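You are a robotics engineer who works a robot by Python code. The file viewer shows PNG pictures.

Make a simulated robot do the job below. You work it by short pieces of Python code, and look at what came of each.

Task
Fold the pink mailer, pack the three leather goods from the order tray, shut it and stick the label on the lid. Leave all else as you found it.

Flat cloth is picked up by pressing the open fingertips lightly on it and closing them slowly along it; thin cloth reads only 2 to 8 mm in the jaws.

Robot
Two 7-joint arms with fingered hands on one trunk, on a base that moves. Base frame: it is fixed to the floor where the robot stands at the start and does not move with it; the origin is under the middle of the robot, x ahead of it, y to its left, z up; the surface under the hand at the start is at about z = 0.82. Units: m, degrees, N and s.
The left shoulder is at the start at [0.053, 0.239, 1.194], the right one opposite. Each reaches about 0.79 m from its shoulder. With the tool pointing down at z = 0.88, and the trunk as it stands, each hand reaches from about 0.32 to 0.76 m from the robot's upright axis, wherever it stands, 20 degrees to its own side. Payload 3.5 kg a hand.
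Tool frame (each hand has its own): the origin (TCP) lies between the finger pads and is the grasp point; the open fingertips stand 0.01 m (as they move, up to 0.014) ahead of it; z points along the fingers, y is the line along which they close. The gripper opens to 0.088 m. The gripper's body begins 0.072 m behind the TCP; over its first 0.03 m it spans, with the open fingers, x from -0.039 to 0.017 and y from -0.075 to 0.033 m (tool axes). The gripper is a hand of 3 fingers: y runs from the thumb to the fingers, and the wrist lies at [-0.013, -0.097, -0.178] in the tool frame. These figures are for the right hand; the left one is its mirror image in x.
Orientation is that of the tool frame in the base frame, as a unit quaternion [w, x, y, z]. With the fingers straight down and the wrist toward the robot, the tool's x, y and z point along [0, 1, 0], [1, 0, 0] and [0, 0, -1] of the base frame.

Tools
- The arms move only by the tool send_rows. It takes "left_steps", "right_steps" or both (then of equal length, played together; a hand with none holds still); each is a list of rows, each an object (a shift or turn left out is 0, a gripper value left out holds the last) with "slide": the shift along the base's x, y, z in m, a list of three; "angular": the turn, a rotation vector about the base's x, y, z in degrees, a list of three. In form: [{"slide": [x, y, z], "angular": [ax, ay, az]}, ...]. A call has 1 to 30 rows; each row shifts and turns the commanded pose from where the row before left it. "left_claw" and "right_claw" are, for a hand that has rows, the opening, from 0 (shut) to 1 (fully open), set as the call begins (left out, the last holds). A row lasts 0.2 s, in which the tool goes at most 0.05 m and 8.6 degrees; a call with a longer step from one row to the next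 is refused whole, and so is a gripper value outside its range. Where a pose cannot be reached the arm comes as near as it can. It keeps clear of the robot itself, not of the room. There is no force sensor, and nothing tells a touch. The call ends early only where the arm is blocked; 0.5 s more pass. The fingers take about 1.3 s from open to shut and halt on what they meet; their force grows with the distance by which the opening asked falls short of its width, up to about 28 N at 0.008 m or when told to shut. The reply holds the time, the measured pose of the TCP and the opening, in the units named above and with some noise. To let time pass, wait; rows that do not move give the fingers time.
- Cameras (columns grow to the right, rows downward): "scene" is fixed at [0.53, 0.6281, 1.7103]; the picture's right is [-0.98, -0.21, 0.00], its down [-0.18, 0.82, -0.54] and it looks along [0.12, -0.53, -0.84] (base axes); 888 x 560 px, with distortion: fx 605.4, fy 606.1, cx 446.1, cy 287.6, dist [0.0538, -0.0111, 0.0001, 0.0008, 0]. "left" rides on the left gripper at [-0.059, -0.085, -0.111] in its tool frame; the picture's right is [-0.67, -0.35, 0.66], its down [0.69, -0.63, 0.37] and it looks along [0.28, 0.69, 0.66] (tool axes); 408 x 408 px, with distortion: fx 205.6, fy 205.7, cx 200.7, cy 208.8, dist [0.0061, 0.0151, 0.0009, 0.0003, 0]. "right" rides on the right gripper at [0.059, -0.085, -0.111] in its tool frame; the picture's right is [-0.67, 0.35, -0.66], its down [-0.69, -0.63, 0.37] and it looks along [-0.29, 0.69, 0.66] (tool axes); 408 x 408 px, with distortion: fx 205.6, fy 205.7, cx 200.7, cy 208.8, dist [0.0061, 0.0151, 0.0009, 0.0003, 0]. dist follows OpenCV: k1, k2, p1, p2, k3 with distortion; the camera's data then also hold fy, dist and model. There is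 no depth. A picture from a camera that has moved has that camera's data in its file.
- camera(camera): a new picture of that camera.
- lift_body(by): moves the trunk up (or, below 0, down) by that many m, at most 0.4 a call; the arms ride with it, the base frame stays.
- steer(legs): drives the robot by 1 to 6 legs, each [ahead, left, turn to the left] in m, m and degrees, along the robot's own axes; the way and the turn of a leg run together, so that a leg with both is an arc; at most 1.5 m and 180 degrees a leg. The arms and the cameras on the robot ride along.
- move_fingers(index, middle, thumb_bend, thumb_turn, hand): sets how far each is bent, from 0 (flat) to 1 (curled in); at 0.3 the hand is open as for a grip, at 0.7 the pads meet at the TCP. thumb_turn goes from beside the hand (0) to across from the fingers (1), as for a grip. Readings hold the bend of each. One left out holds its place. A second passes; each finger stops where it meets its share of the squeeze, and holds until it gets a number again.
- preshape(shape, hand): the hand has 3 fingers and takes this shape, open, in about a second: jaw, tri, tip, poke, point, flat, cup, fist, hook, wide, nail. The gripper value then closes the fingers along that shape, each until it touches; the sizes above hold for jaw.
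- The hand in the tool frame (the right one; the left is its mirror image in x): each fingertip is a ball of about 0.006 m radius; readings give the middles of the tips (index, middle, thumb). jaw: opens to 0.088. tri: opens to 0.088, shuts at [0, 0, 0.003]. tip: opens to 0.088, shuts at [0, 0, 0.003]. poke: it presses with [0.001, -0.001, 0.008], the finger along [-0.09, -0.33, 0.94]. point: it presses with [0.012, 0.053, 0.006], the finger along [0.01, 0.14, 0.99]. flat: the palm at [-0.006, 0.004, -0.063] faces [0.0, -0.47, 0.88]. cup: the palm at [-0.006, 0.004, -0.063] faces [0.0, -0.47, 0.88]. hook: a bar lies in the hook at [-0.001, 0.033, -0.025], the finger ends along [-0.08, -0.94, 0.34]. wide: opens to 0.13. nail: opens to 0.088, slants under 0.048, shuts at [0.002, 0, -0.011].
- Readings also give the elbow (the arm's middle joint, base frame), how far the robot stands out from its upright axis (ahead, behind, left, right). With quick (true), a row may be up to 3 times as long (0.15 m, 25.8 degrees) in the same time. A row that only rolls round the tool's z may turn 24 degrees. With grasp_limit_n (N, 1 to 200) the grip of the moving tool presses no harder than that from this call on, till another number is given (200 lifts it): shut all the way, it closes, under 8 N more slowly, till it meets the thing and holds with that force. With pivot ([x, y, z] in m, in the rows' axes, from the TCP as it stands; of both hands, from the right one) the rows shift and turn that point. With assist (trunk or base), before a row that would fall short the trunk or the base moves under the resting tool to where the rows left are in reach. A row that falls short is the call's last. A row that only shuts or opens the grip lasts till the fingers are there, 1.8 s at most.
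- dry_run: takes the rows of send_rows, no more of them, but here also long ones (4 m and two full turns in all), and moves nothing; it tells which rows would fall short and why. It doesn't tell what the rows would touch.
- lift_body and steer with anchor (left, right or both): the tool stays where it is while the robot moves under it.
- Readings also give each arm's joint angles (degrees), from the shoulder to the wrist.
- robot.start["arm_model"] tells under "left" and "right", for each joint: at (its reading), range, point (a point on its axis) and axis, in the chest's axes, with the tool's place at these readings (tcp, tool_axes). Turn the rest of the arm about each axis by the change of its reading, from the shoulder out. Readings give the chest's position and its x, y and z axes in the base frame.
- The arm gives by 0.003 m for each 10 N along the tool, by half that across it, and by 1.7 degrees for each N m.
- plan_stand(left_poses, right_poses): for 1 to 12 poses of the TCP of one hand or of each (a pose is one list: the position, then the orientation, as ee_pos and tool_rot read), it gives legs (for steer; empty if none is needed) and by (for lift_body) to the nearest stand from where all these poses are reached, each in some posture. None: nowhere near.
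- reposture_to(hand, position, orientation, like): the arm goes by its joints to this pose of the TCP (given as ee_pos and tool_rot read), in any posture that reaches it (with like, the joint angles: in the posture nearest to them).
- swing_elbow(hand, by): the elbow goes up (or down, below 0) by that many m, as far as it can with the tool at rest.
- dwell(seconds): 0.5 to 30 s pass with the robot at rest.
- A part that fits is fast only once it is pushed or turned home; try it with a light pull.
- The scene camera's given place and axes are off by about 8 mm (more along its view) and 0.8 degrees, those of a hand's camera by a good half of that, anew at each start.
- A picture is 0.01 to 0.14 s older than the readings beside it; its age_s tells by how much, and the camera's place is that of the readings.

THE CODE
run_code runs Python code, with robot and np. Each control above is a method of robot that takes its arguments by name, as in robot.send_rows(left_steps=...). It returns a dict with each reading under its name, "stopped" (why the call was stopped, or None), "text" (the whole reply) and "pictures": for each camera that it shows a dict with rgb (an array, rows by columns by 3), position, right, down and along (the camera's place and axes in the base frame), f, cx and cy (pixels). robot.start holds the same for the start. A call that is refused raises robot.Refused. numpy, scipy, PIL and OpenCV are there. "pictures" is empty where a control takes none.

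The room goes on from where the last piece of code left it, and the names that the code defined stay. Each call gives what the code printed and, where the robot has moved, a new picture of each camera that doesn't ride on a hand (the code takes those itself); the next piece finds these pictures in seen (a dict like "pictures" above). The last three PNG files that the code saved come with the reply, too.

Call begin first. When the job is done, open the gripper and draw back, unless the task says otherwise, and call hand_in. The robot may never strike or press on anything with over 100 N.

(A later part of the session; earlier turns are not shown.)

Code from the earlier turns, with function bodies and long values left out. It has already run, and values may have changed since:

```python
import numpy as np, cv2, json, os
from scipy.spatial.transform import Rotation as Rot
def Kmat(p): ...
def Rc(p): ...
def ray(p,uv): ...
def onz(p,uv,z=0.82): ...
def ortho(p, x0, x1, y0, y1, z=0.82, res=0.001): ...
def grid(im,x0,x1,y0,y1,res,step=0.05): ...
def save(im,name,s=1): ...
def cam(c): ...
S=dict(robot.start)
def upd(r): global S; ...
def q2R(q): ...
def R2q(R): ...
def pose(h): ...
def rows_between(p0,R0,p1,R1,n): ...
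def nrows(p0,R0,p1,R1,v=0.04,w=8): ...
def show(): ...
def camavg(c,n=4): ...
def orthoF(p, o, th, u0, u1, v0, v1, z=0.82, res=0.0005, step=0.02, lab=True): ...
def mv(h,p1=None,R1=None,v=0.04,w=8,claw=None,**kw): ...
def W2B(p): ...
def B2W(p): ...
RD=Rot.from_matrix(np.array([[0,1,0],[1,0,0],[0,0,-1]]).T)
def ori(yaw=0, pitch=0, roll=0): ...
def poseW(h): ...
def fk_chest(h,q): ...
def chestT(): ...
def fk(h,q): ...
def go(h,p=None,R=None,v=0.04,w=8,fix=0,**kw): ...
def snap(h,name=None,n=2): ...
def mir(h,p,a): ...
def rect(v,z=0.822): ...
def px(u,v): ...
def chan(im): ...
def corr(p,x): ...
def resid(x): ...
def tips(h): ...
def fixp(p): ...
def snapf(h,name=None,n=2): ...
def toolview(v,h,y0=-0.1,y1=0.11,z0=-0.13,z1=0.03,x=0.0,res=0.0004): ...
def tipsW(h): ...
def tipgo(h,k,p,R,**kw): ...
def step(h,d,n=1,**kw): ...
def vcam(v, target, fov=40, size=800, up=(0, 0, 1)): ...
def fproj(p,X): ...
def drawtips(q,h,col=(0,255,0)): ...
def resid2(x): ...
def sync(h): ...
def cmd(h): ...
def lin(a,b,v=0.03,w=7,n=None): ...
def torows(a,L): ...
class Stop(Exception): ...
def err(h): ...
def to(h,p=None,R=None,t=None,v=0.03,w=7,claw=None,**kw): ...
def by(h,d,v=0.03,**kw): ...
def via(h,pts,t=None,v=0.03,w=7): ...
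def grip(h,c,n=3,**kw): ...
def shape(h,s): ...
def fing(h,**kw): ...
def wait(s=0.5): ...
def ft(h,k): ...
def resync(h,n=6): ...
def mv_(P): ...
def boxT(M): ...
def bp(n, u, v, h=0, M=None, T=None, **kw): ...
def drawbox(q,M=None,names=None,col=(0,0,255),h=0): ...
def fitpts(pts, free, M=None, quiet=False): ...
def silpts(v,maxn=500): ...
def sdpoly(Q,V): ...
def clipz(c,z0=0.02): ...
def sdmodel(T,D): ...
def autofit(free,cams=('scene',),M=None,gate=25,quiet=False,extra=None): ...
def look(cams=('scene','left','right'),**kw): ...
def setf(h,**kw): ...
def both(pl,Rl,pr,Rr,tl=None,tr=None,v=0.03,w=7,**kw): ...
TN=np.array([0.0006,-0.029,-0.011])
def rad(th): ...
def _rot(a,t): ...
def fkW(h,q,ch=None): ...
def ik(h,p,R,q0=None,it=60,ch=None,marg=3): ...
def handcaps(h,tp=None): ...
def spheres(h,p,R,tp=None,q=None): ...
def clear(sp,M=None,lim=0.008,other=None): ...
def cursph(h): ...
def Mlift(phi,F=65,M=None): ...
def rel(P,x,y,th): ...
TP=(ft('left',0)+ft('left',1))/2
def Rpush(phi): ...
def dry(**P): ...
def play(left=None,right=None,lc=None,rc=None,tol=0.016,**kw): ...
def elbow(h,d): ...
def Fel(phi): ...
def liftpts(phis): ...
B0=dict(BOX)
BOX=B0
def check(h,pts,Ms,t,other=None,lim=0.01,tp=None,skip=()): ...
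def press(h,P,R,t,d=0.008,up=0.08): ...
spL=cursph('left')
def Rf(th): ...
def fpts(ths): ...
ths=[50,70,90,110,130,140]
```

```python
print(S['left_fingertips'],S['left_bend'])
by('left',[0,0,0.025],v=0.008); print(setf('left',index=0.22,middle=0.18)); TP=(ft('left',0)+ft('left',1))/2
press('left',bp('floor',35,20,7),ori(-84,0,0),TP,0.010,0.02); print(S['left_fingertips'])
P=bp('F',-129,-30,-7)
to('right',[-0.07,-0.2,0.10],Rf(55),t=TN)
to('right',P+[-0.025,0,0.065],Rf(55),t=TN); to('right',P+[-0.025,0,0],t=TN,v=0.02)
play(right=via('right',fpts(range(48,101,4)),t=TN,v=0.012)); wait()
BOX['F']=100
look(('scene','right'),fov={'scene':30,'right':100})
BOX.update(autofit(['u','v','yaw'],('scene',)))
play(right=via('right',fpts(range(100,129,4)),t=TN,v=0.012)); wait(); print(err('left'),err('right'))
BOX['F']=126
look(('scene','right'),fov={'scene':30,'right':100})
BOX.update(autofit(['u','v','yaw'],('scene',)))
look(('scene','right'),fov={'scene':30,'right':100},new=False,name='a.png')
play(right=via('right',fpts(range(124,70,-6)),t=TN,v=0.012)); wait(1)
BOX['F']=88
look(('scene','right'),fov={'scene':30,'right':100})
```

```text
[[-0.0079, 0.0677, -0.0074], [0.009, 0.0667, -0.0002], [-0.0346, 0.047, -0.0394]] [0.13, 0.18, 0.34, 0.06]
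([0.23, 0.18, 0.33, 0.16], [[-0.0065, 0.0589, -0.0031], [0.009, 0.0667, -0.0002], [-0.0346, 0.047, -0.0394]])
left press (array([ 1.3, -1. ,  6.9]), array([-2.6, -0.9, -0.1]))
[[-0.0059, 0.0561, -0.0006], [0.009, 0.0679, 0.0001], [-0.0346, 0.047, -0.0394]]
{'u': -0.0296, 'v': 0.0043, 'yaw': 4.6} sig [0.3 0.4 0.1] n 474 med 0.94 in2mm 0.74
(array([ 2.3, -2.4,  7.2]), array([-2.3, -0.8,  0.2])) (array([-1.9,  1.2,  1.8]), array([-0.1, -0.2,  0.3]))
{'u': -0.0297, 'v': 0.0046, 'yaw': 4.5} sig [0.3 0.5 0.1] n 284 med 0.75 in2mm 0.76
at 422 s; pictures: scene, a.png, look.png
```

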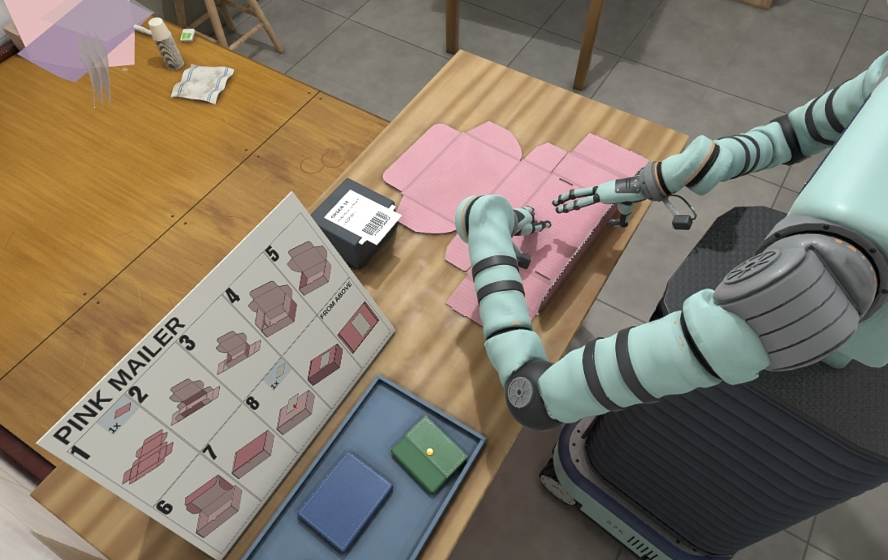

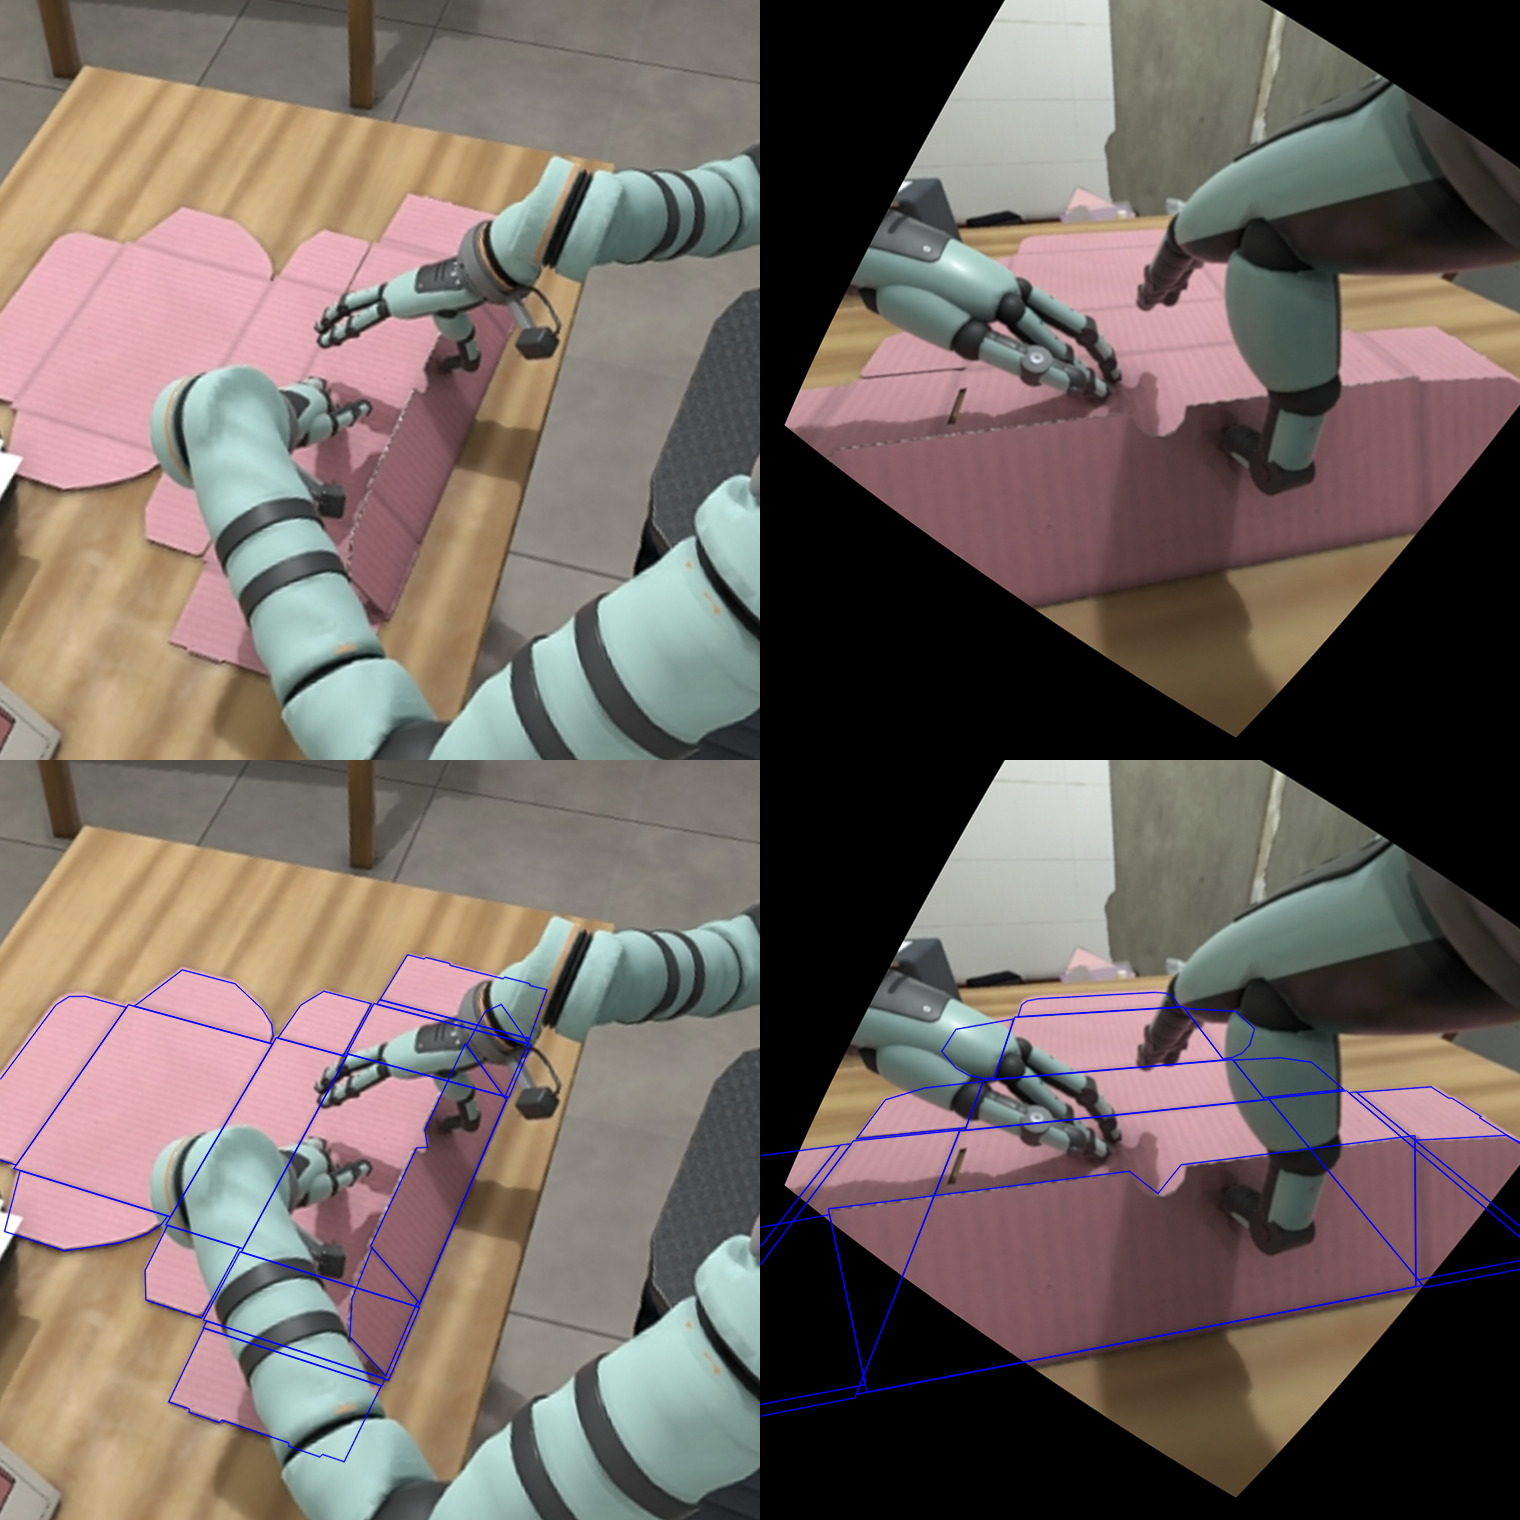

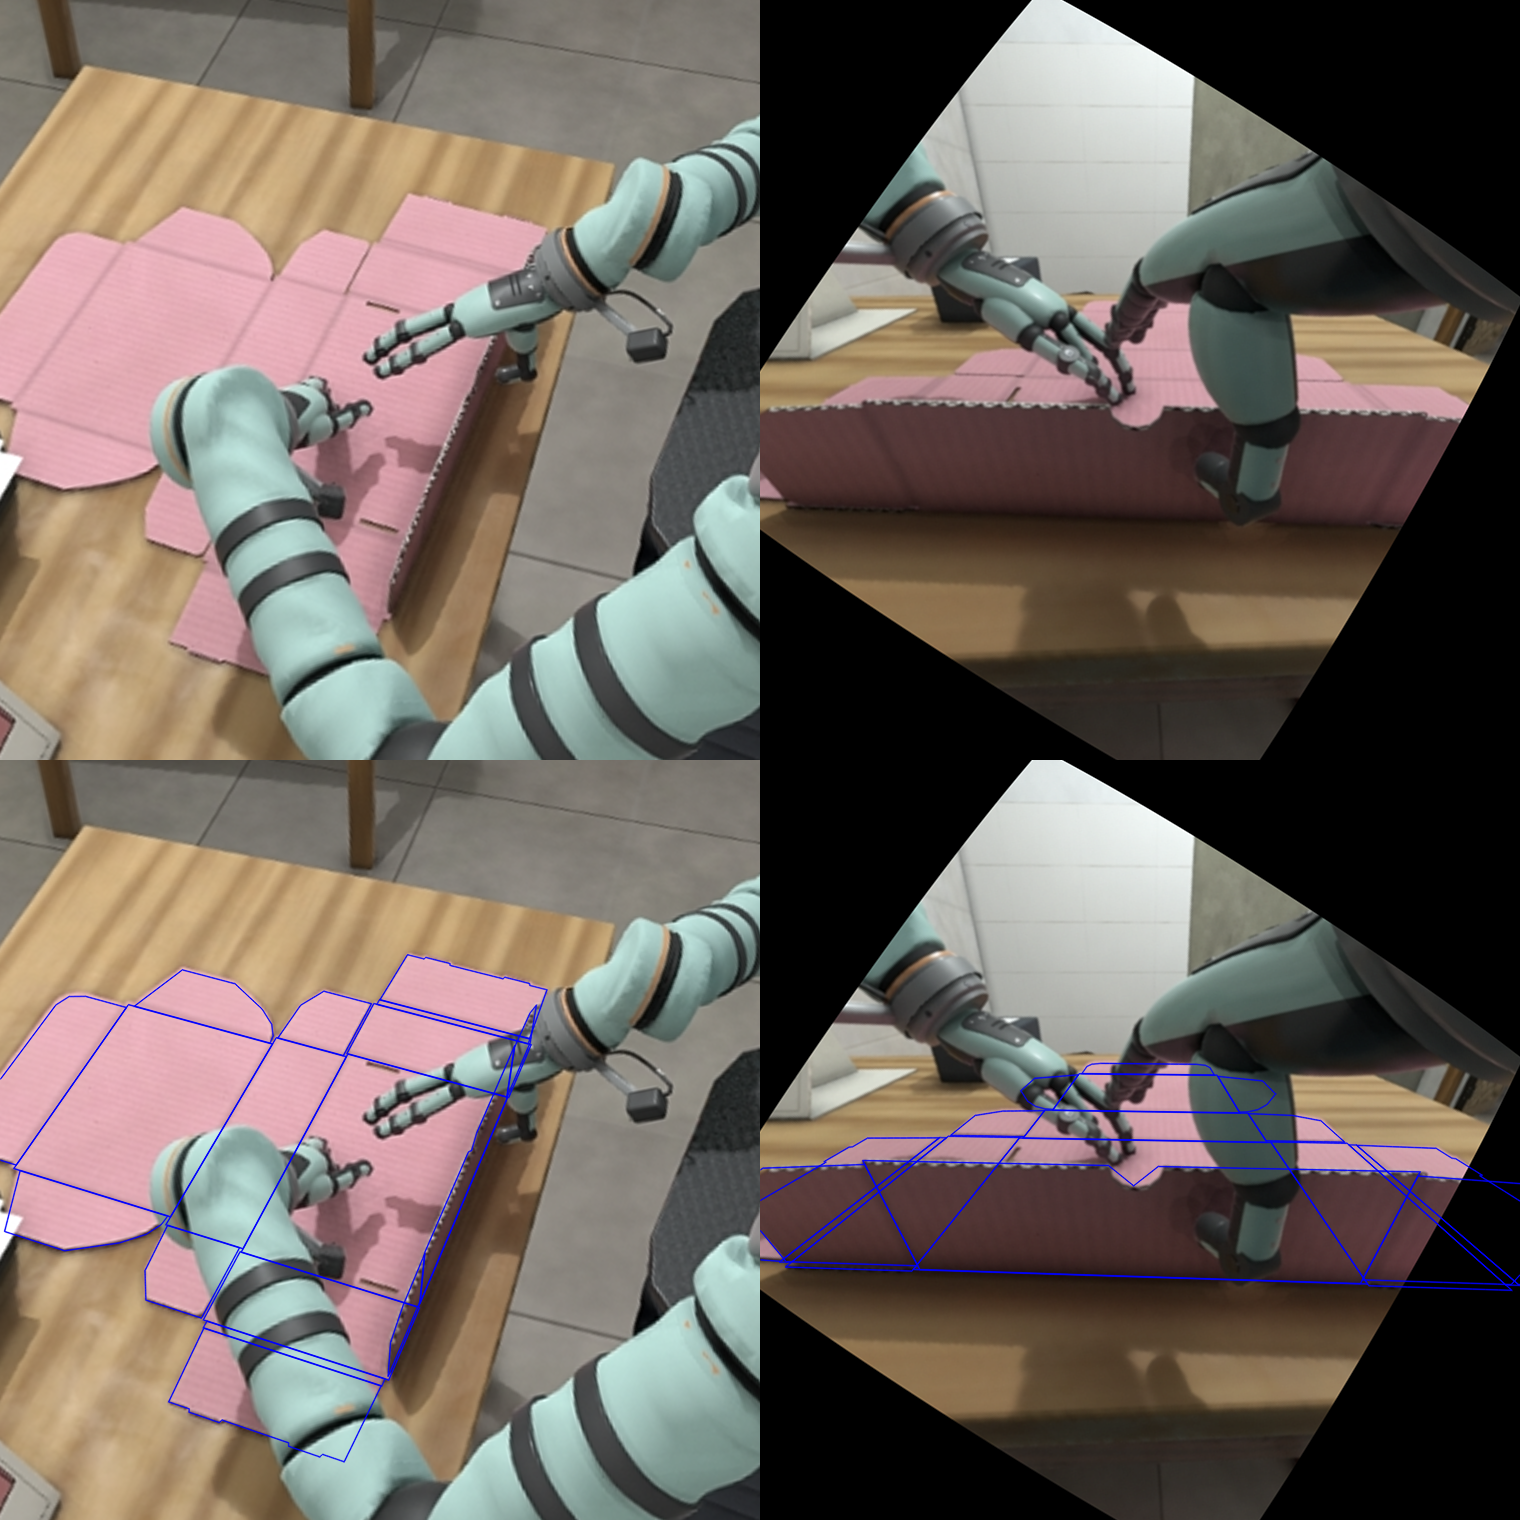

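```python
BOX['F']=86
tp2=np.array([[0.0066,0.0584,-0.0021],[-0.0085,0.0679,-0.0009],[0.0346,0.047,-0.0392]])   # right hand, pads
def aim(az,el,roll):
    # wrist-to-fingertip line has heading az and dips by el; roll 0: palm down, +90: right hand's palm to its left
    R0=ori(0,49,0)
    return Rot.from_euler('z',az,degrees=True)*Rot.from_euler('y',el,degrees=True)*Rot.from_euler('x',roll,degrees=True)*R0
print(aim(0,0,0).apply([0,0.155,0.178]),aim(0,0,90).apply([1,0,0]))
for th in(20,45,70,90,110,130):
    M={**BOX,'B':th,'lid':5}; P=bp('lid',168,-80,-7,M=M); res=[]
    for az in(80,95,110,125):
        for el in(12,25):
            for ro in(0,45,90):
                R=aim(az,el,ro); p=P-R.apply(tp2[0]); q,e=ik('right',p,R,[40,50,-30,80,90,-60,0],it=80)
                if e>0.002: continue
                c={k:v for k,v in clear(spheres('right',p,R,tp2,q),M,0.01).items() if k!=('index2','lid')}
                res.append((min(c.values()) if c else 10,az,el,ro,q.round().tolist(),c))
    res.sort(key=lambda r:-r[0]); print(th,P.round(3),len(res))
    for r_ in res[:5]: print('   ',r_)
```

```text
[0.236  0.     0.0002] [0. 0. 1.]
20 [ 0.14  -0.062  0.029] 6
    (-6.9, 80, 12, 0, [55.0, 16.0, -15.0, 19.0, 135.0, -87.0, -84.0], {('thumb0', 'BR'): 8.6, ('middle2', 'lid'): -6.9, ('index1', 'lid'): 7.9, ('middle1', 'lid'): -1.2, ('middle1', 'DR'): -2.9, ('middle2', 'DR'): -3.8, ('palm', 'DR'): 6.6, ('index1', 'DR'): 7.8, ('index2', 'DR'): 3.6})
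    (-7.0, 80, 25, 0, [50.0, 23.0, -25.0, 43.0, 122.0, -77.0, -65.0], {('middle2', 'lid'): -7.0, ('middle1', 'lid'): 1.2, ('middle2', 'DR'): 0.6, ('index2', 'DR'): 7.9, ('middle1', 'DR'): 1.2})
    (-7.3, 80, 12, 45, [55.0, 16.0, -20.0, 16.0, 142.0, -91.0, -41.0], {('middle2', 'lid'): 4.5, ('index1', 'lid'): 1.2, ('middle1', 'lid'): 4.5, ('middle1', 'DR'): -7.3, ('middle2', 'DR'): 2.2, ('palm', 'DR'): -2.3, ('index1', 'DR'): -0.5, ('index2', 'DR'): -2.6, ('wr2', 'table'): 7.1})
    (-7.3, 80, 25, 45, [49.0, 24.0, -29.0, 44.0, 128.0, -78.0, -22.0], {('middle2', 'lid'): -0.2, ('index1', 'lid'): 4.1, ('middle1', 'lid'): -0.0, ('middle1', 'DR'): -7.3, ('middle2', 'DR'): -3.2, ('palm', 'DR'): 5.5, ('index1', 'DR'): 4.1, ('index2', 'DR'): 2.1})
    (-7.7, 80, 25, 90, [46.0, 27.0, -32.0, 51.0, 133.0, -76.0, 23.0], {('middle2', 'lid'): 7.1, ('index1', 'lid'): -1.3, ('middle1', 'lid'): 7.1, ('middle1', 'DR'): -7.7, ('middle2', 'DR'): 3.8, ('palm', 'DR'): 2.8, ('index1', 'DR'): -6.6, ('index2', 'DR'): -6.5, ('middle2', 'table'): 6.2})
45 [ 0.12  -0.064  0.065] 9
    (-6.5, 80, 12, 45, [43.0, 25.0, -25.0, 51.0, 138.0, -80.0, -26.0], {('middle2', 'lid'): 9.0, ('index1', 'lid'): -2.5, ('middle1', 'lid'): 8.5, ('middle1', 'DR'): -5.1, ('middle2', 'DR'): 7.2, ('palm', 'DR'): -5.9, ('index1', 'DR'): -6.5, ('index2', 'DR'): -6.4})
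    (-7.2, 80, 12, 0, [43.0, 23.0, -20.0, 51.0, 132.0, -79.0, -69.0], {('middle2', 'lid'): -2.7, ('index1', 'lid'): 4.6, ('middle1', 'lid'): -2.8, ('middle1', 'DR'): -7.2, ('middle2', 'DR'): -4.3, ('palm', 'DR'): -0.9, ('index1', 'DR'): 4.5, ('index2', 'DR'): 2.0})
    (-7.6, 80, 12, 90, [40.0, 28.0, -29.0, 56.0, 144.0, -78.0, 17.0], {('thumb2', 'lid'): 5.5, ('index1', 'lid'): 4.4, ('middle1', 'DR'): 2.8, ('middle2', 'DR'): 9.2, ('palm', 'DR'): -3.1, ('index1', 'DR'): -7.6, ('thumb1', 'DR'): 6.3, ('thumb2', 'DR'): 2.2, ('index2', 'DR'): 1.4})
    (-7.7, 80, 25, 0, [45.0, 29.0, -28.0, 61.0, 121.0, -75.0, -54.0], {('middle2', 'lid'): -6.7, ('index1', 'lid'): 6.8, ('middle1', 'lid'): -7.7, ('middle1', 'DR'): -7.7, ('middle2', 'DR'): -6.7, ('palm', 'DR'): 7.5, ('index1', 'DR'): 7.3, ('index2', 'DR'): 5.8})
    (-7.7, 80, 25, 90, [42.0, 33.0, -33.0, 67.0, 131.0, -72.0, 32.0], {('middle1', 'lid'): 7.5, ('middle2', 'lid'): 7.2, ('index1', 'lid'): 0.3, ('thumb2', 'lid'): 4.2, ('middle1', 'DR'): -7.7, ('middle2', 'DR'): 4.4, ('palm', 'DR'): -2.0, ('index1', 'DR'): -7.1, ('thumb2', 'DR'): 4.2, ('index2', 'DR'): -1.9})
70 [ 0.087 -0.066  0.088] 13
    (-1.9, 110, 25, 90, [64.0, 24.0, -42.0, 28.0, 159.0, -119.0, 24.0], {('thumb2', 'lid'): 8.8, ('thumb1', 'lid'): 8.7, ('thumb1', 'DR'): 4.4, ('thumb2', 'DR'): 8.2, ('thumb0', 'DR'): -1.9})
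    (-5.5, 95, 12, 45, [50.0, 26.0, -29.0, 43.0, 150.0, -100.0, -23.0], {('thumb2', 'lid'): 4.9, ('index1', 'lid'): 5.5, ('palm', 'DR'): -3.8, ('index1', 'DR'): 2.3, ('thumb1', 'DR'): -0.6, ('thumb0', 'DR'): -5.5, ('thumb2', 'DR'): 2.7, ('index2', 'DR'): 5.0})
    (-7.5, 80, 12, 90, [34.0, 34.0, -29.0, 73.0, 141.0, -71.0, 23.0], {('middle1', 'lid'): 8.1, ('middle2', 'lid'): 7.5, ('index1', 'lid'): 7.7, ('thumb2', 'lid'): 3.2, ('middle1', 'DR'): 1.8, ('middle2', 'DR'): 6.3, ('palm', 'DR'): -7.5, ('index1', 'DR'): -7.3, ('thumb0', 'DR'): 6.1, ('thumb1', 'DR'): -6.3, ('thumb2', 'DR'): -6.9, ('index2', 'DR'): 4.2})
    (-7.9, 80, 12, 45, [35.0, 31.0, -26.0, 69.0, 136.0, -74.0, -19.0], {('index1', 'lid'): -0.0, ('palm', 'DR'): -7.9, ('index2', 'DR'): -1.0, ('index1', 'DR'): -7.6, ('middle1', 'DR'): 2.3})
    (-8.9, 95, 25, 90, [49.0, 35.0, -38.0, 62.0, 145.0, -90.0, 30.0], {('thumb2', 'lid'): 3.2, ('thumb1', 'lid'): 5.0, ('palm', 'DR'): -8.9, ('index1', 'DR'): 6.3, ('thumb1', 'DR'): -7.8, ('thumb0', 'DR'): -8.5, ('thumb2', 'DR'): 0.0, ('index2', 'DR'): 9.1})
90 [ 0.055 -0.069  0.096] 18
    (4.6, 110, 25, 90, [55.0, 33.0, -44.0, 53.0, 157.0, -108.0, 28.0], {('middle2', 'B'): 7.9, ('middle2', 'lid'): 4.6})
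    (3.7, 110, 12, 90, [54.0, 23.0, -27.0, 35.0, 161.0, -126.0, 30.0], {('middle2', 'B'): 7.5, ('middle2', 'lid'): 3.7})
    (2.5, 110, 12, 45, [60.0, 21.0, -32.0, 24.0, 161.0, -125.0, -21.0], {('thumb2', 'lid'): 4.3, ('thumb1', 'DR'): 5.0, ('thumb2', 'DR'): 2.5, ('thumb0', 'DR'): 8.2})
    (0.5, 110, 25, 45, [57.0, 29.0, -39.0, 47.0, 151.0, -111.0, -16.0], {('thumb2', 'lid'): 0.5, ('thumb1', 'lid'): 8.4, ('thumb1', 'DR'): 3.5, ('thumb2', 'DR'): 1.0, ('thumb0', 'DR'): 7.7})
    (-4.2, 95, 12, 90, [41.0, 35.0, -35.0, 65.0, 155.0, -90.0, 23.0], {('middle2', 'B'): 8.4, ('middle2', 'lid'): 4.9, ('middle2', 'DR'): 9.8, ('palm', 'DR'): 8.0, ('thumb1', 'DR'): 1.5, ('thumb0', 'DR'): -4.2})
110 [ 0.022 -0.072  0.091] 21
    (8.7, 110, 12, 45, [50.0, 29.0, -36.0, 48.0, 160.0, -113.0, -19.0], {('middle2', 'lid'): 8.7})
    (8.7, 110, 25, 45, [50.0, 34.0, -39.0, 62.0, 149.0, -104.0, -14.0], {('middle2', 'lid'): 8.7})
    (6.4, 125, 25, 45, [64.0, 24.0, -44.0, 34.0, 161.0, -129.0, -18.0], {('middle2', 'lid'): 6.4})
    (3.9, 95, 25, 45, [39.0, 40.0, -34.0, 80.0, 136.0, -84.0, -8.0], {('thumb1', 'DR'): 9.0, ('thumb0', 'DR'): 3.9})
    (2.2, 125, 25, 0, [63.0, 22.0, -37.0, 35.0, 153.0, -127.0, -61.0], {('middle2', 'lid'): 8.7, ('thumb2', 'lid'): 8.7, ('thumb2', 'DR'): 2.2})
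130 [-0.007 -0.074  0.076] 23
    (9.6, 125, 12, 0, [58.0, 18.0, -30.0, 28.0, 161.0, -138.0, -60.0], {('middle2', 'lid'): 9.6})
    (7.9, 125, 25, 0, [55.0, 27.0, -38.0, 51.0, 151.0, -121.0, -59.0], {('middle2', 'lid'): 7.9})
    (6.4, 110, 25, 0, [44.0, 34.0, -34.0, 70.0, 140.0, -101.0, -55.0], {('thumb2', 'lid'): 8.9, ('thumb2', 'DR'): 6.4})
    (5.4, 95, 12, 45, [31.0, 36.0, -30.0, 77.0, 145.0, -86.0, -20.0], {('middle2', 'B'): 9.2, ('middle2', 'lid'): 5.4, ('thumb0', 'DR'): 5.6})
    (4.6, 95, 25, 45, [34.0, 42.0, -34.0, 87.0, 134.0, -81.0, -9.0], {('middle2', 'B'): 8.1, ('middle2', 'lid'): 4.6})
at 422 s; pictures: none, as the robot has not moved
```

```python
by('right',[-0.005,0,0.06]); 
by('left',[0,0,0.03],v=0.008)
print(setf('left',thumb_bend=0.0,thumb_turn=0.0)); by('left',[0.02,0,0.05]); print(setf('left',thumb_bend=0.0,thumb_turn=1.0))
tpL=np.array(S['left_fingertips']); 
for a,uu,vv in[((-84,-6,0),104,40),((-84,-6,-10),104,40),((-95,-6,-10),104,40),((-90,-6,-18),104,40)]:
    R=ori(*a); p=bp('B',uu,vv,7)-R.apply(TP); q,e=ik('left',p,R); sp=spheres('left',p,R,tpL,q)
    print(a,q.round(),round(e,4))
    for phi in(0,60,68,75): print('  ',phi,{k:v for k,v in clear(sp,Mlift(phi,88),0.012).items() if k[0][-1]!='2' or k[0]=='thumb2'})
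```

```text
([0.23, 0.18, 0.0, 0.04], [[-0.0062, 0.0595, -0.0024], [0.0089, 0.0676, -0.0014], [-0.0893, -0.0391, -0.0759]])
([0.23, 0.18, 0.0, 0.99], [[-0.0062, 0.0595, -0.0024], [0.0089, 0.0676, -0.0014], [-0.0021, -0.0661, -0.0069]])
(-84, -6, 0) [ 46.  33. -37.  79.  99. -89. -24.] 0.0
   0 {}
   60 {('cam', 'FL'): -6.9}
   68 {('cam', 'FL'): -11.5, ('flange', 'FL'): 1.5, ('fore', 'FL'): 8.5, ('wrist', 'FL'): -2.3, ('cam', 'SL'): -0.7, ('cam', 'sL'): 0.0, ('cam', 'IL'): 2.8}
   75 {('flange', 'F'): 5.2, ('cam', 'FL'): -14.4, ('flange', 'FL'): -18.2, ('fore', 'FL'): 2.6, ('wrist', 'FL'): -17.4, ('cam', 'SL'): -18.0, ('cam', 'sL'): -13.6, ('fore', 'IL'): 12.0, ('cam', 'IL'): -7.2}
(-84, -6, -10) [ 52.  31. -39.  68. 110. -95. -24.] 0.0
   0 {}
   60 {('cam', 'FL'): 0.4}
   68 {('cam', 'FL'): -9.9}
   75 {('cam', 'FL'): -14.8, ('flange', 'FL'): 8.7, ('fore', 'FL'): 9.9, ('wrist', 'FL'): 5.9, ('cam', 'SL'): 7.1, ('cam', 'sL'): 7.5, ('cam', 'IL'): 9.4}
(-95, -6, -10) [  57.   27.  -40.   56.  116. -102.  -35.] 0.0
   0 {}
   60 {}
   68 {('cam', 'FL'): 7.3}
   75 {('cam', 'FL'): -6.5}
(-90, -6, -18) [  60.   25.  -42.   48.  122. -106.  -30.] 0.0
   0 {}
   60 {}
   68 {('cam', 'FL'): 10.8}
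   75 {('cam', 'FL'): -5.7}
at 433 s; pictures: scene
```

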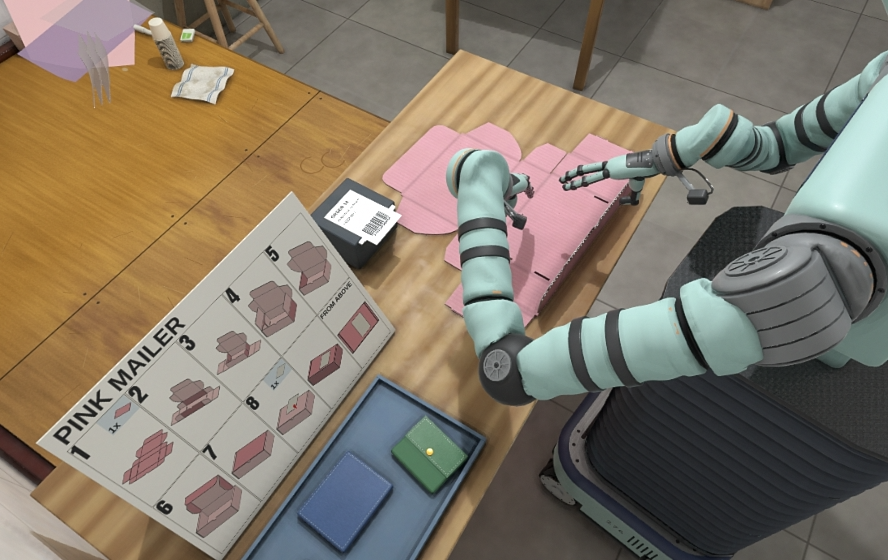

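```python
Rl=ori(-95,-6,-10); pl=bp('B',104,40,7)-Rl.apply(TP); ql,e=ik('left',pl,Rl); spL=spheres('left',pl,Rl,tpL,ql)
tpS=np.array([[0.005,0.007,0.003],[-0.009,0.007,0.003],[0,-0.007,0.003]])
def Rpin(phi,roll,rel): return Rot.from_euler('z',4.5,degrees=True)*Rot.from_euler('y',phi-rel,degrees=True)*Rot.from_euler('x',roll,degrees=True)*RD
for roll in(0,25,45):
    print('roll',roll); q=None
    for phi in(0,20,40,55,65):
        M=Mlift(phi,86); R=Rpin(phi,roll,phi/65*14); p=bp('F',-130,-60,0,M=M)-R.apply([0,0,0.003]); q,e=ik('right',p,R,q,it=100)
        print('  ',phi,p.round(3),q.round(),round(e,3),clear(spheres('right',p,R,tpS,q),M,0.006,spL))
```

```text
roll 0
   0 [-0.103 -0.061  0.06 ] [  15.   10.  -45.  132.   35. -132.   89.] 0.0 {('middle2', 'F'): -0.0, ('thumb2', 'F'): -0.0, ('index2', 'F'): -0.0}
   20 [-0.074 -0.059  0.108] [  18.  -20.  -20.  123.   46. -161.   79.] 0.005 {('middle2', 'F'): -0.0, ('thumb2', 'F'): -0.0, ('index2', 'F'): -0.0}
   40 [-0.03  -0.056  0.144] [  33.  -20.   -7.  107.   53. -161.   79.] 0.056 {('middle2', 'F'): -0.0, ('thumb2', 'F'): -0.0, ('index2', 'F'): -0.0}
   55 [ 0.01  -0.052  0.16 ] [  78.  -20.   41.   48.   36. -161.   74.] 0.066 {('middle2', 'F'): -0.1, ('thumb2', 'F'): -0.1, ('index2', 'F'): -0.1}
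   65 [ 0.038 -0.05   0.164] [  87.  -20.   63.   41.   19. -161.   71.] 0.03 {('middle2', 'F'): -0.1, ('thumb2', 'F'): -0.1, ('index2', 'F'): -0.1}
roll 25
   0 [-0.103 -0.063  0.06 ] [ 10.  26. -38. 136.  39. -95.  87.] 0.0 {('middle2', 'F'): -0.3, ('thumb2', 'F'): -0.0, ('index2', 'F'): 0.1}
   20 [-0.074 -0.06   0.108] [  26.   19.  -27.  129.   77. -128.  106.] 0.0 {('middle2', 'F'): 0.0, ('thumb2', 'F'): -0.0, ('index2', 'F'): -0.0}
   40 [-0.03  -0.057  0.144] [  43.   23.  -25.  111.  105. -137.  120.] 0.0 {('middle2', 'F'): 0.3, ('thumb2', 'F'): -0.0, ('index2', 'F'): -0.2}
   55 [ 0.009 -0.054  0.159] [  54.   23.  -26.   92.  118. -139.  120.] 0.0 {('middle2', 'F'): 0.5, ('thumb2', 'F'): -0.1, ('index2', 'F'): -0.4}
   65 [ 0.037 -0.052  0.164] [  62.   21.  -27.   75.  124. -140.  117.] 0.0 {('middle2', 'F'): 0.6, ('thumb2', 'F'): -0.1, ('index2', 'F'): -0.5}
roll 45
   0 [-0.102 -0.063  0.059] [  3.  34. -33. 133.  42. -62.  79.] 0.0 {('middle2', 'F'): -0.5, ('thumb2', 'F'): -0.0, ('index2', 'F'): 0.2}
   20 [-0.074 -0.061  0.107] [ 21.  36. -30. 131.  69. -85.  99.] 0.0 {('middle2', 'F'): 0.0, ('thumb2', 'F'): -0.0, ('index2', 'F'): -0.0}
   40 [-0.03  -0.058  0.143] [ 38.  38. -30. 117.  94. -96. 110.] 0.0 {('middle2', 'F'): 0.5, ('thumb2', 'F'): -0.0, ('index2', 'F'): -0.3}
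   55 [ 0.009 -0.055  0.159] [  49.   37.  -33.  100.  110. -101.  111.] 0.0 {('middle2', 'F'): 0.8, ('thumb2', 'F'): -0.1, ('index2', 'F'): -0.5}
   65 [ 0.037 -0.052  0.164] [  56.   35.  -35.   87.  119. -105.  110.] 0.0 {('middle2', 'F'): 1.0, ('thumb2', 'F'): -0.1, ('index2', 'F'): -0.7}
at 433 s; pictures: none, as the robot has not moved
```

```python
to('right',[-0.08,-0.12,0.14],Rpin(0,35,0))
shape('right','jaw'); grip('right',0.4,4)
press('left',bp('B',104,40,7),Rl,TP,0.010,0.06)
TS=np.array([0,0,0.003]); R=Rpin(0,35,0); P=bp('F',-128,-60,0)
to('right',P+[0,-0.03,0.05],R,t=TS); to('right',P,R,t=TS,v=0.012); wait()
print(tipsW('right'),err('right'))
look(('scene','right'),target=P,fov={'scene':26,'right':90},name='a.png',tipsd=True)
grip('right',0.0,6); print(S['right_gripper_width'],S['right_fingertips'],err('right'))
look(('scene','right'),target=P,fov={'scene':26,'right':90},over=False)
```

```text
left press (array([ 2.1, -2.1,  9.6]), array([-3. , -0.3, -0.3]))
[[-0.0798 -0.0548  0.0573]
 [-0.0784 -0.0667  0.0496]
 [-0.1273 -0.0639  0.0554]] (array([-0.1,  0.2,  0.4]), array([ 0. , -0.4,  0.4]))
0.0001 [[0.0049, 0.0021, 0.0031], [-0.0088, 0.0031, 0.0023], [0.0009, -0.0073, 0.0024]] (array([0.1, 0.7, 0.5]), array([ 0. , -0.5,  0.3]))
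at 448 s; pictures: scene, a.png, look.png
```

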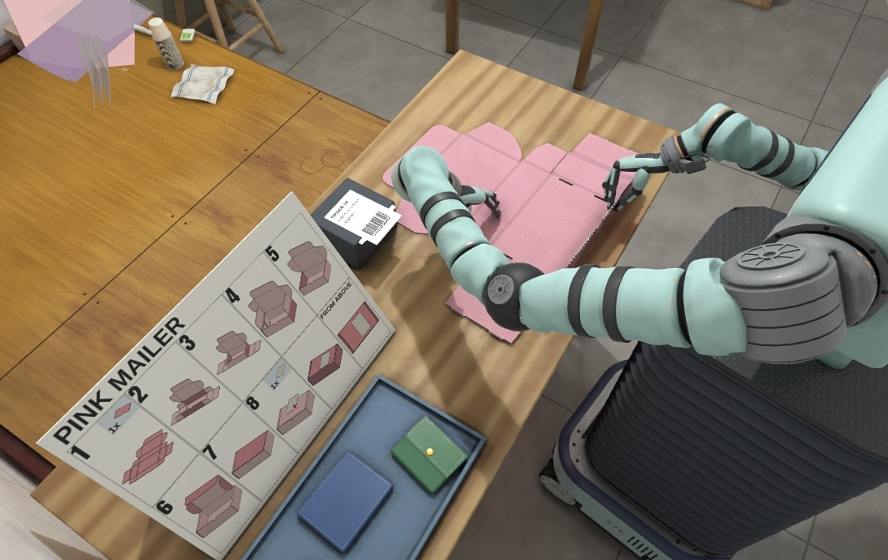

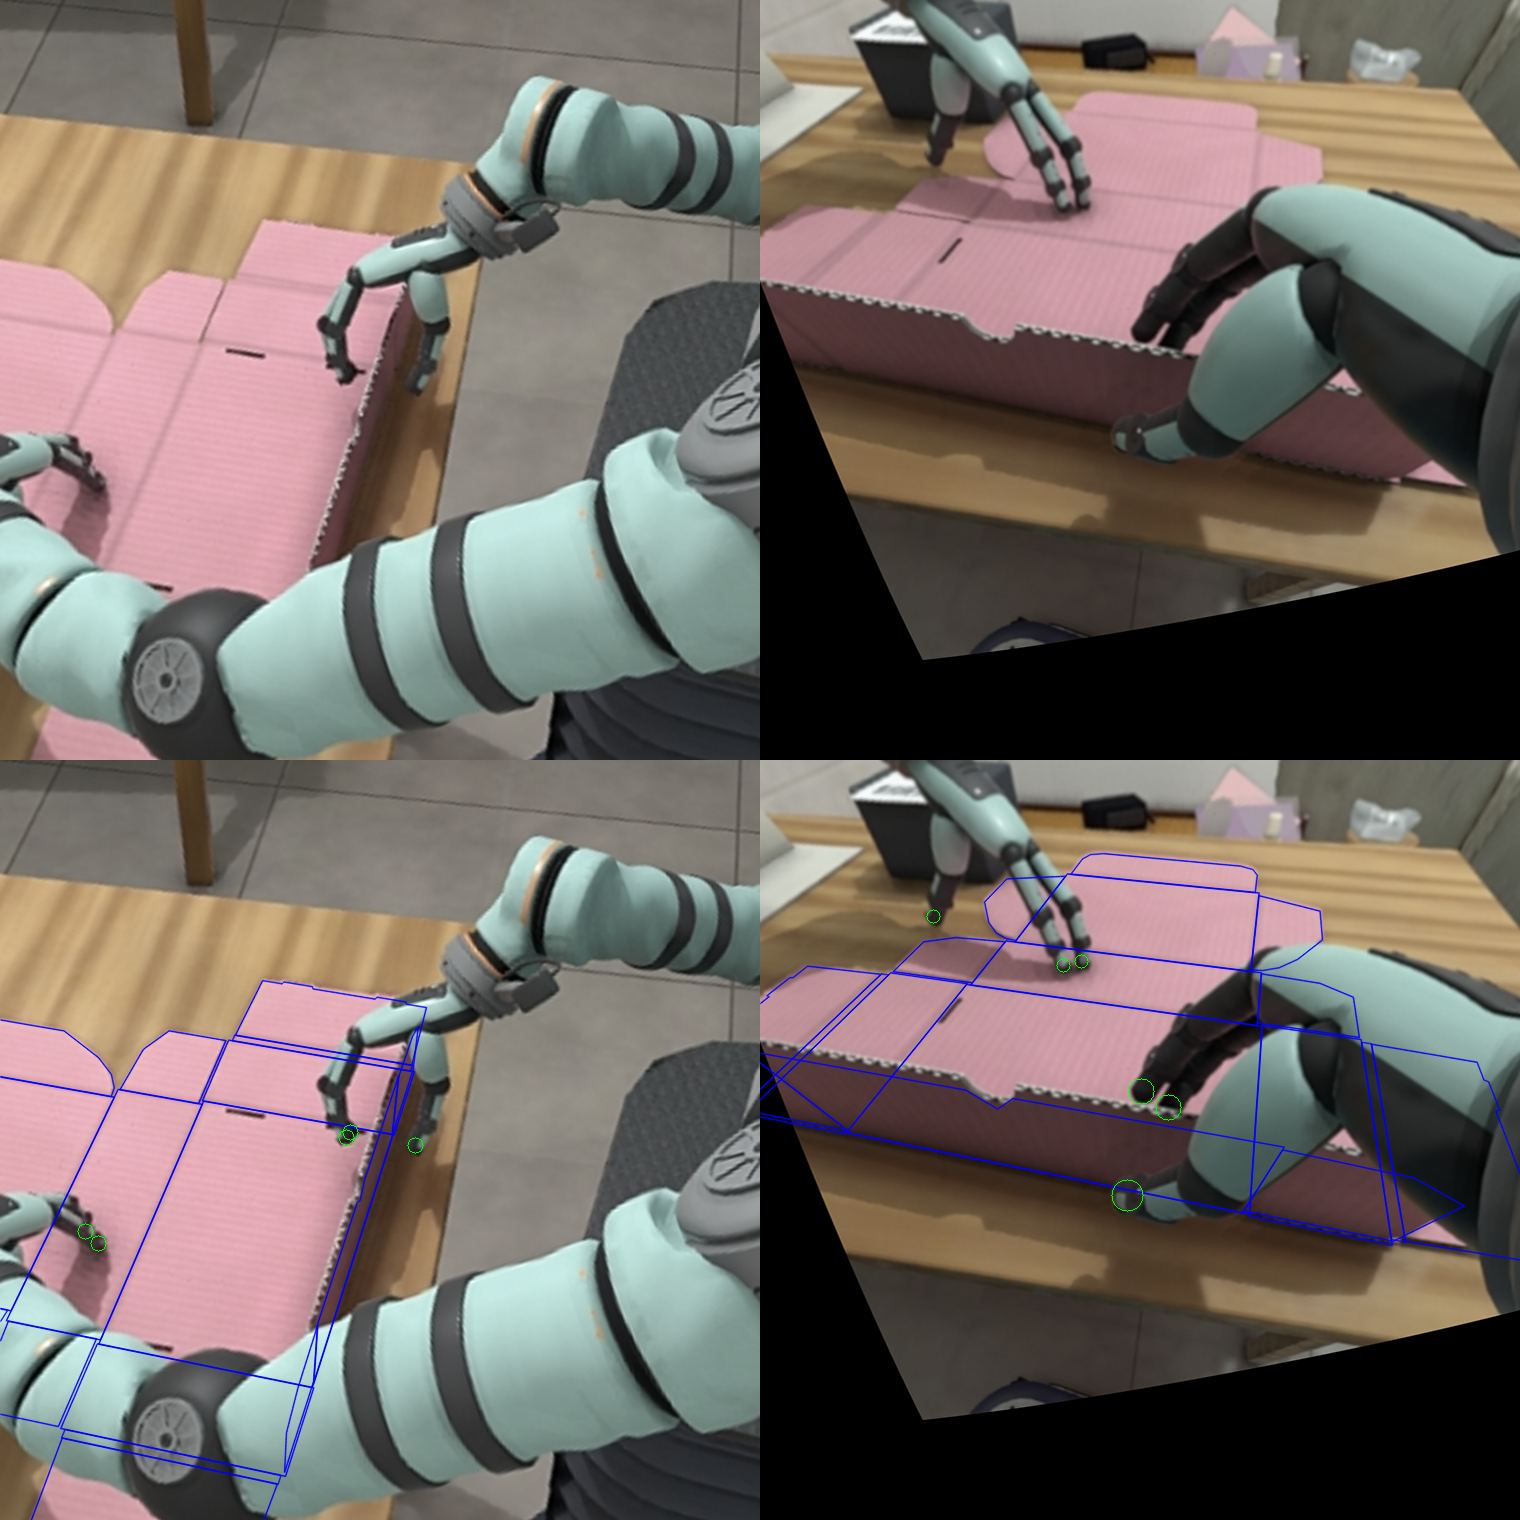

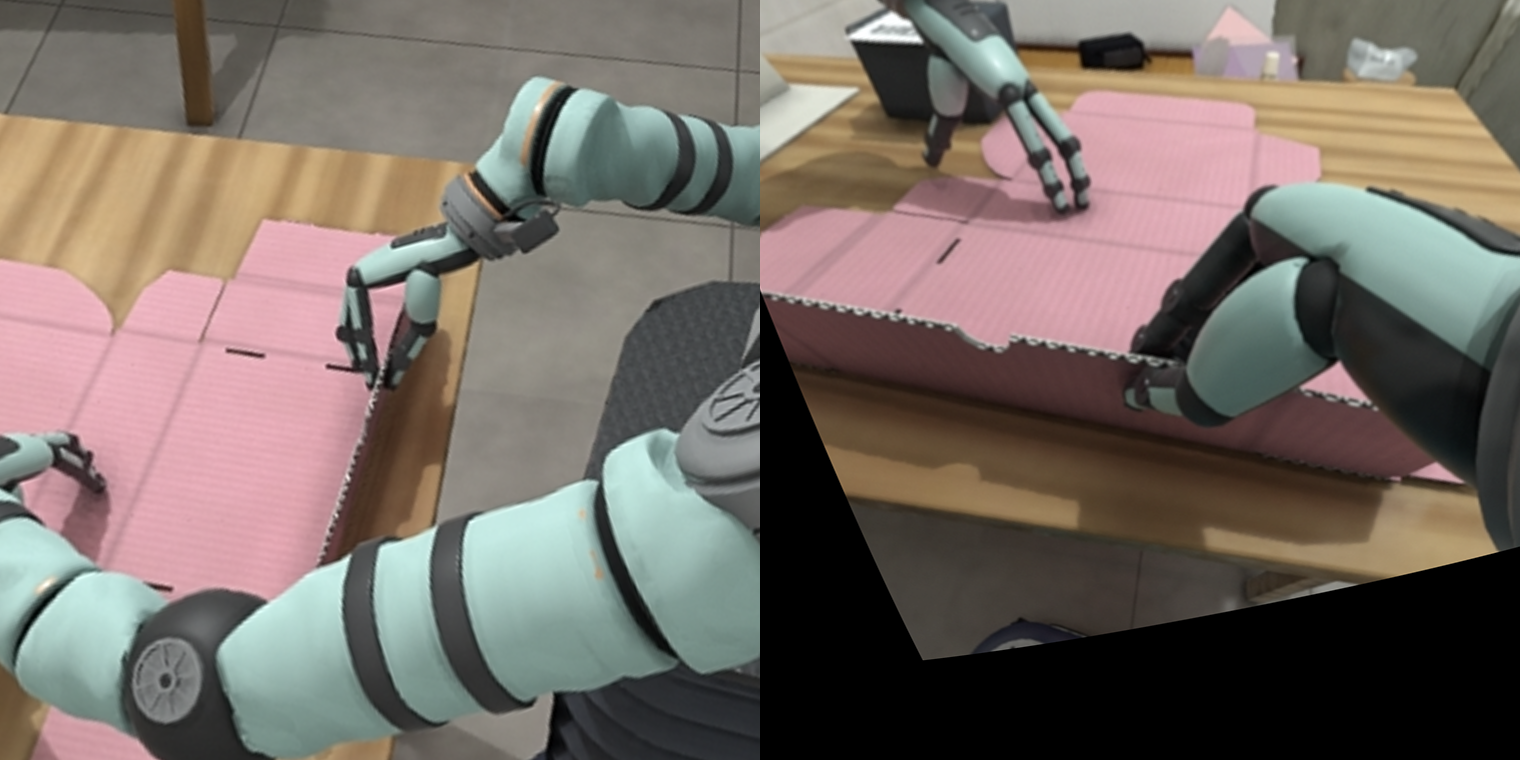

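```python
def pinpts(phis): return [(bp('F',-128,-60,0,M=Mlift(p,86)),Rpin(p,35,p/65*8)) for p in phis]
play(right=via('right',pinpts(range(2,37,2)),t=TS)); wait()
print(err('left'),err('right'))
B0=dict(BOX); BOX=Mlift(36,86)
look(('scene','right'),target=[0,0,0.06],fov={'scene':30,'right':110}); BOX=B0
print(clear(cursph('left'),Mlift(64,88),0.015))
```

```text
(array([ 2.9, -1.2,  9.1]), array([-2.9, -0.2, -0.1])) (array([0.4, 0.1, 2. ]), array([ 0.1, -0.2,  0.3]))
{('middle2', 'B'): 0.2, ('index2', 'B'): 4.5, ('thumb2', 'BL'): 14.8, ('middle2', 'table'): 2.2, ('index2', 'table'): 6.5}
at 453 s; pictures: scene, look.png
```

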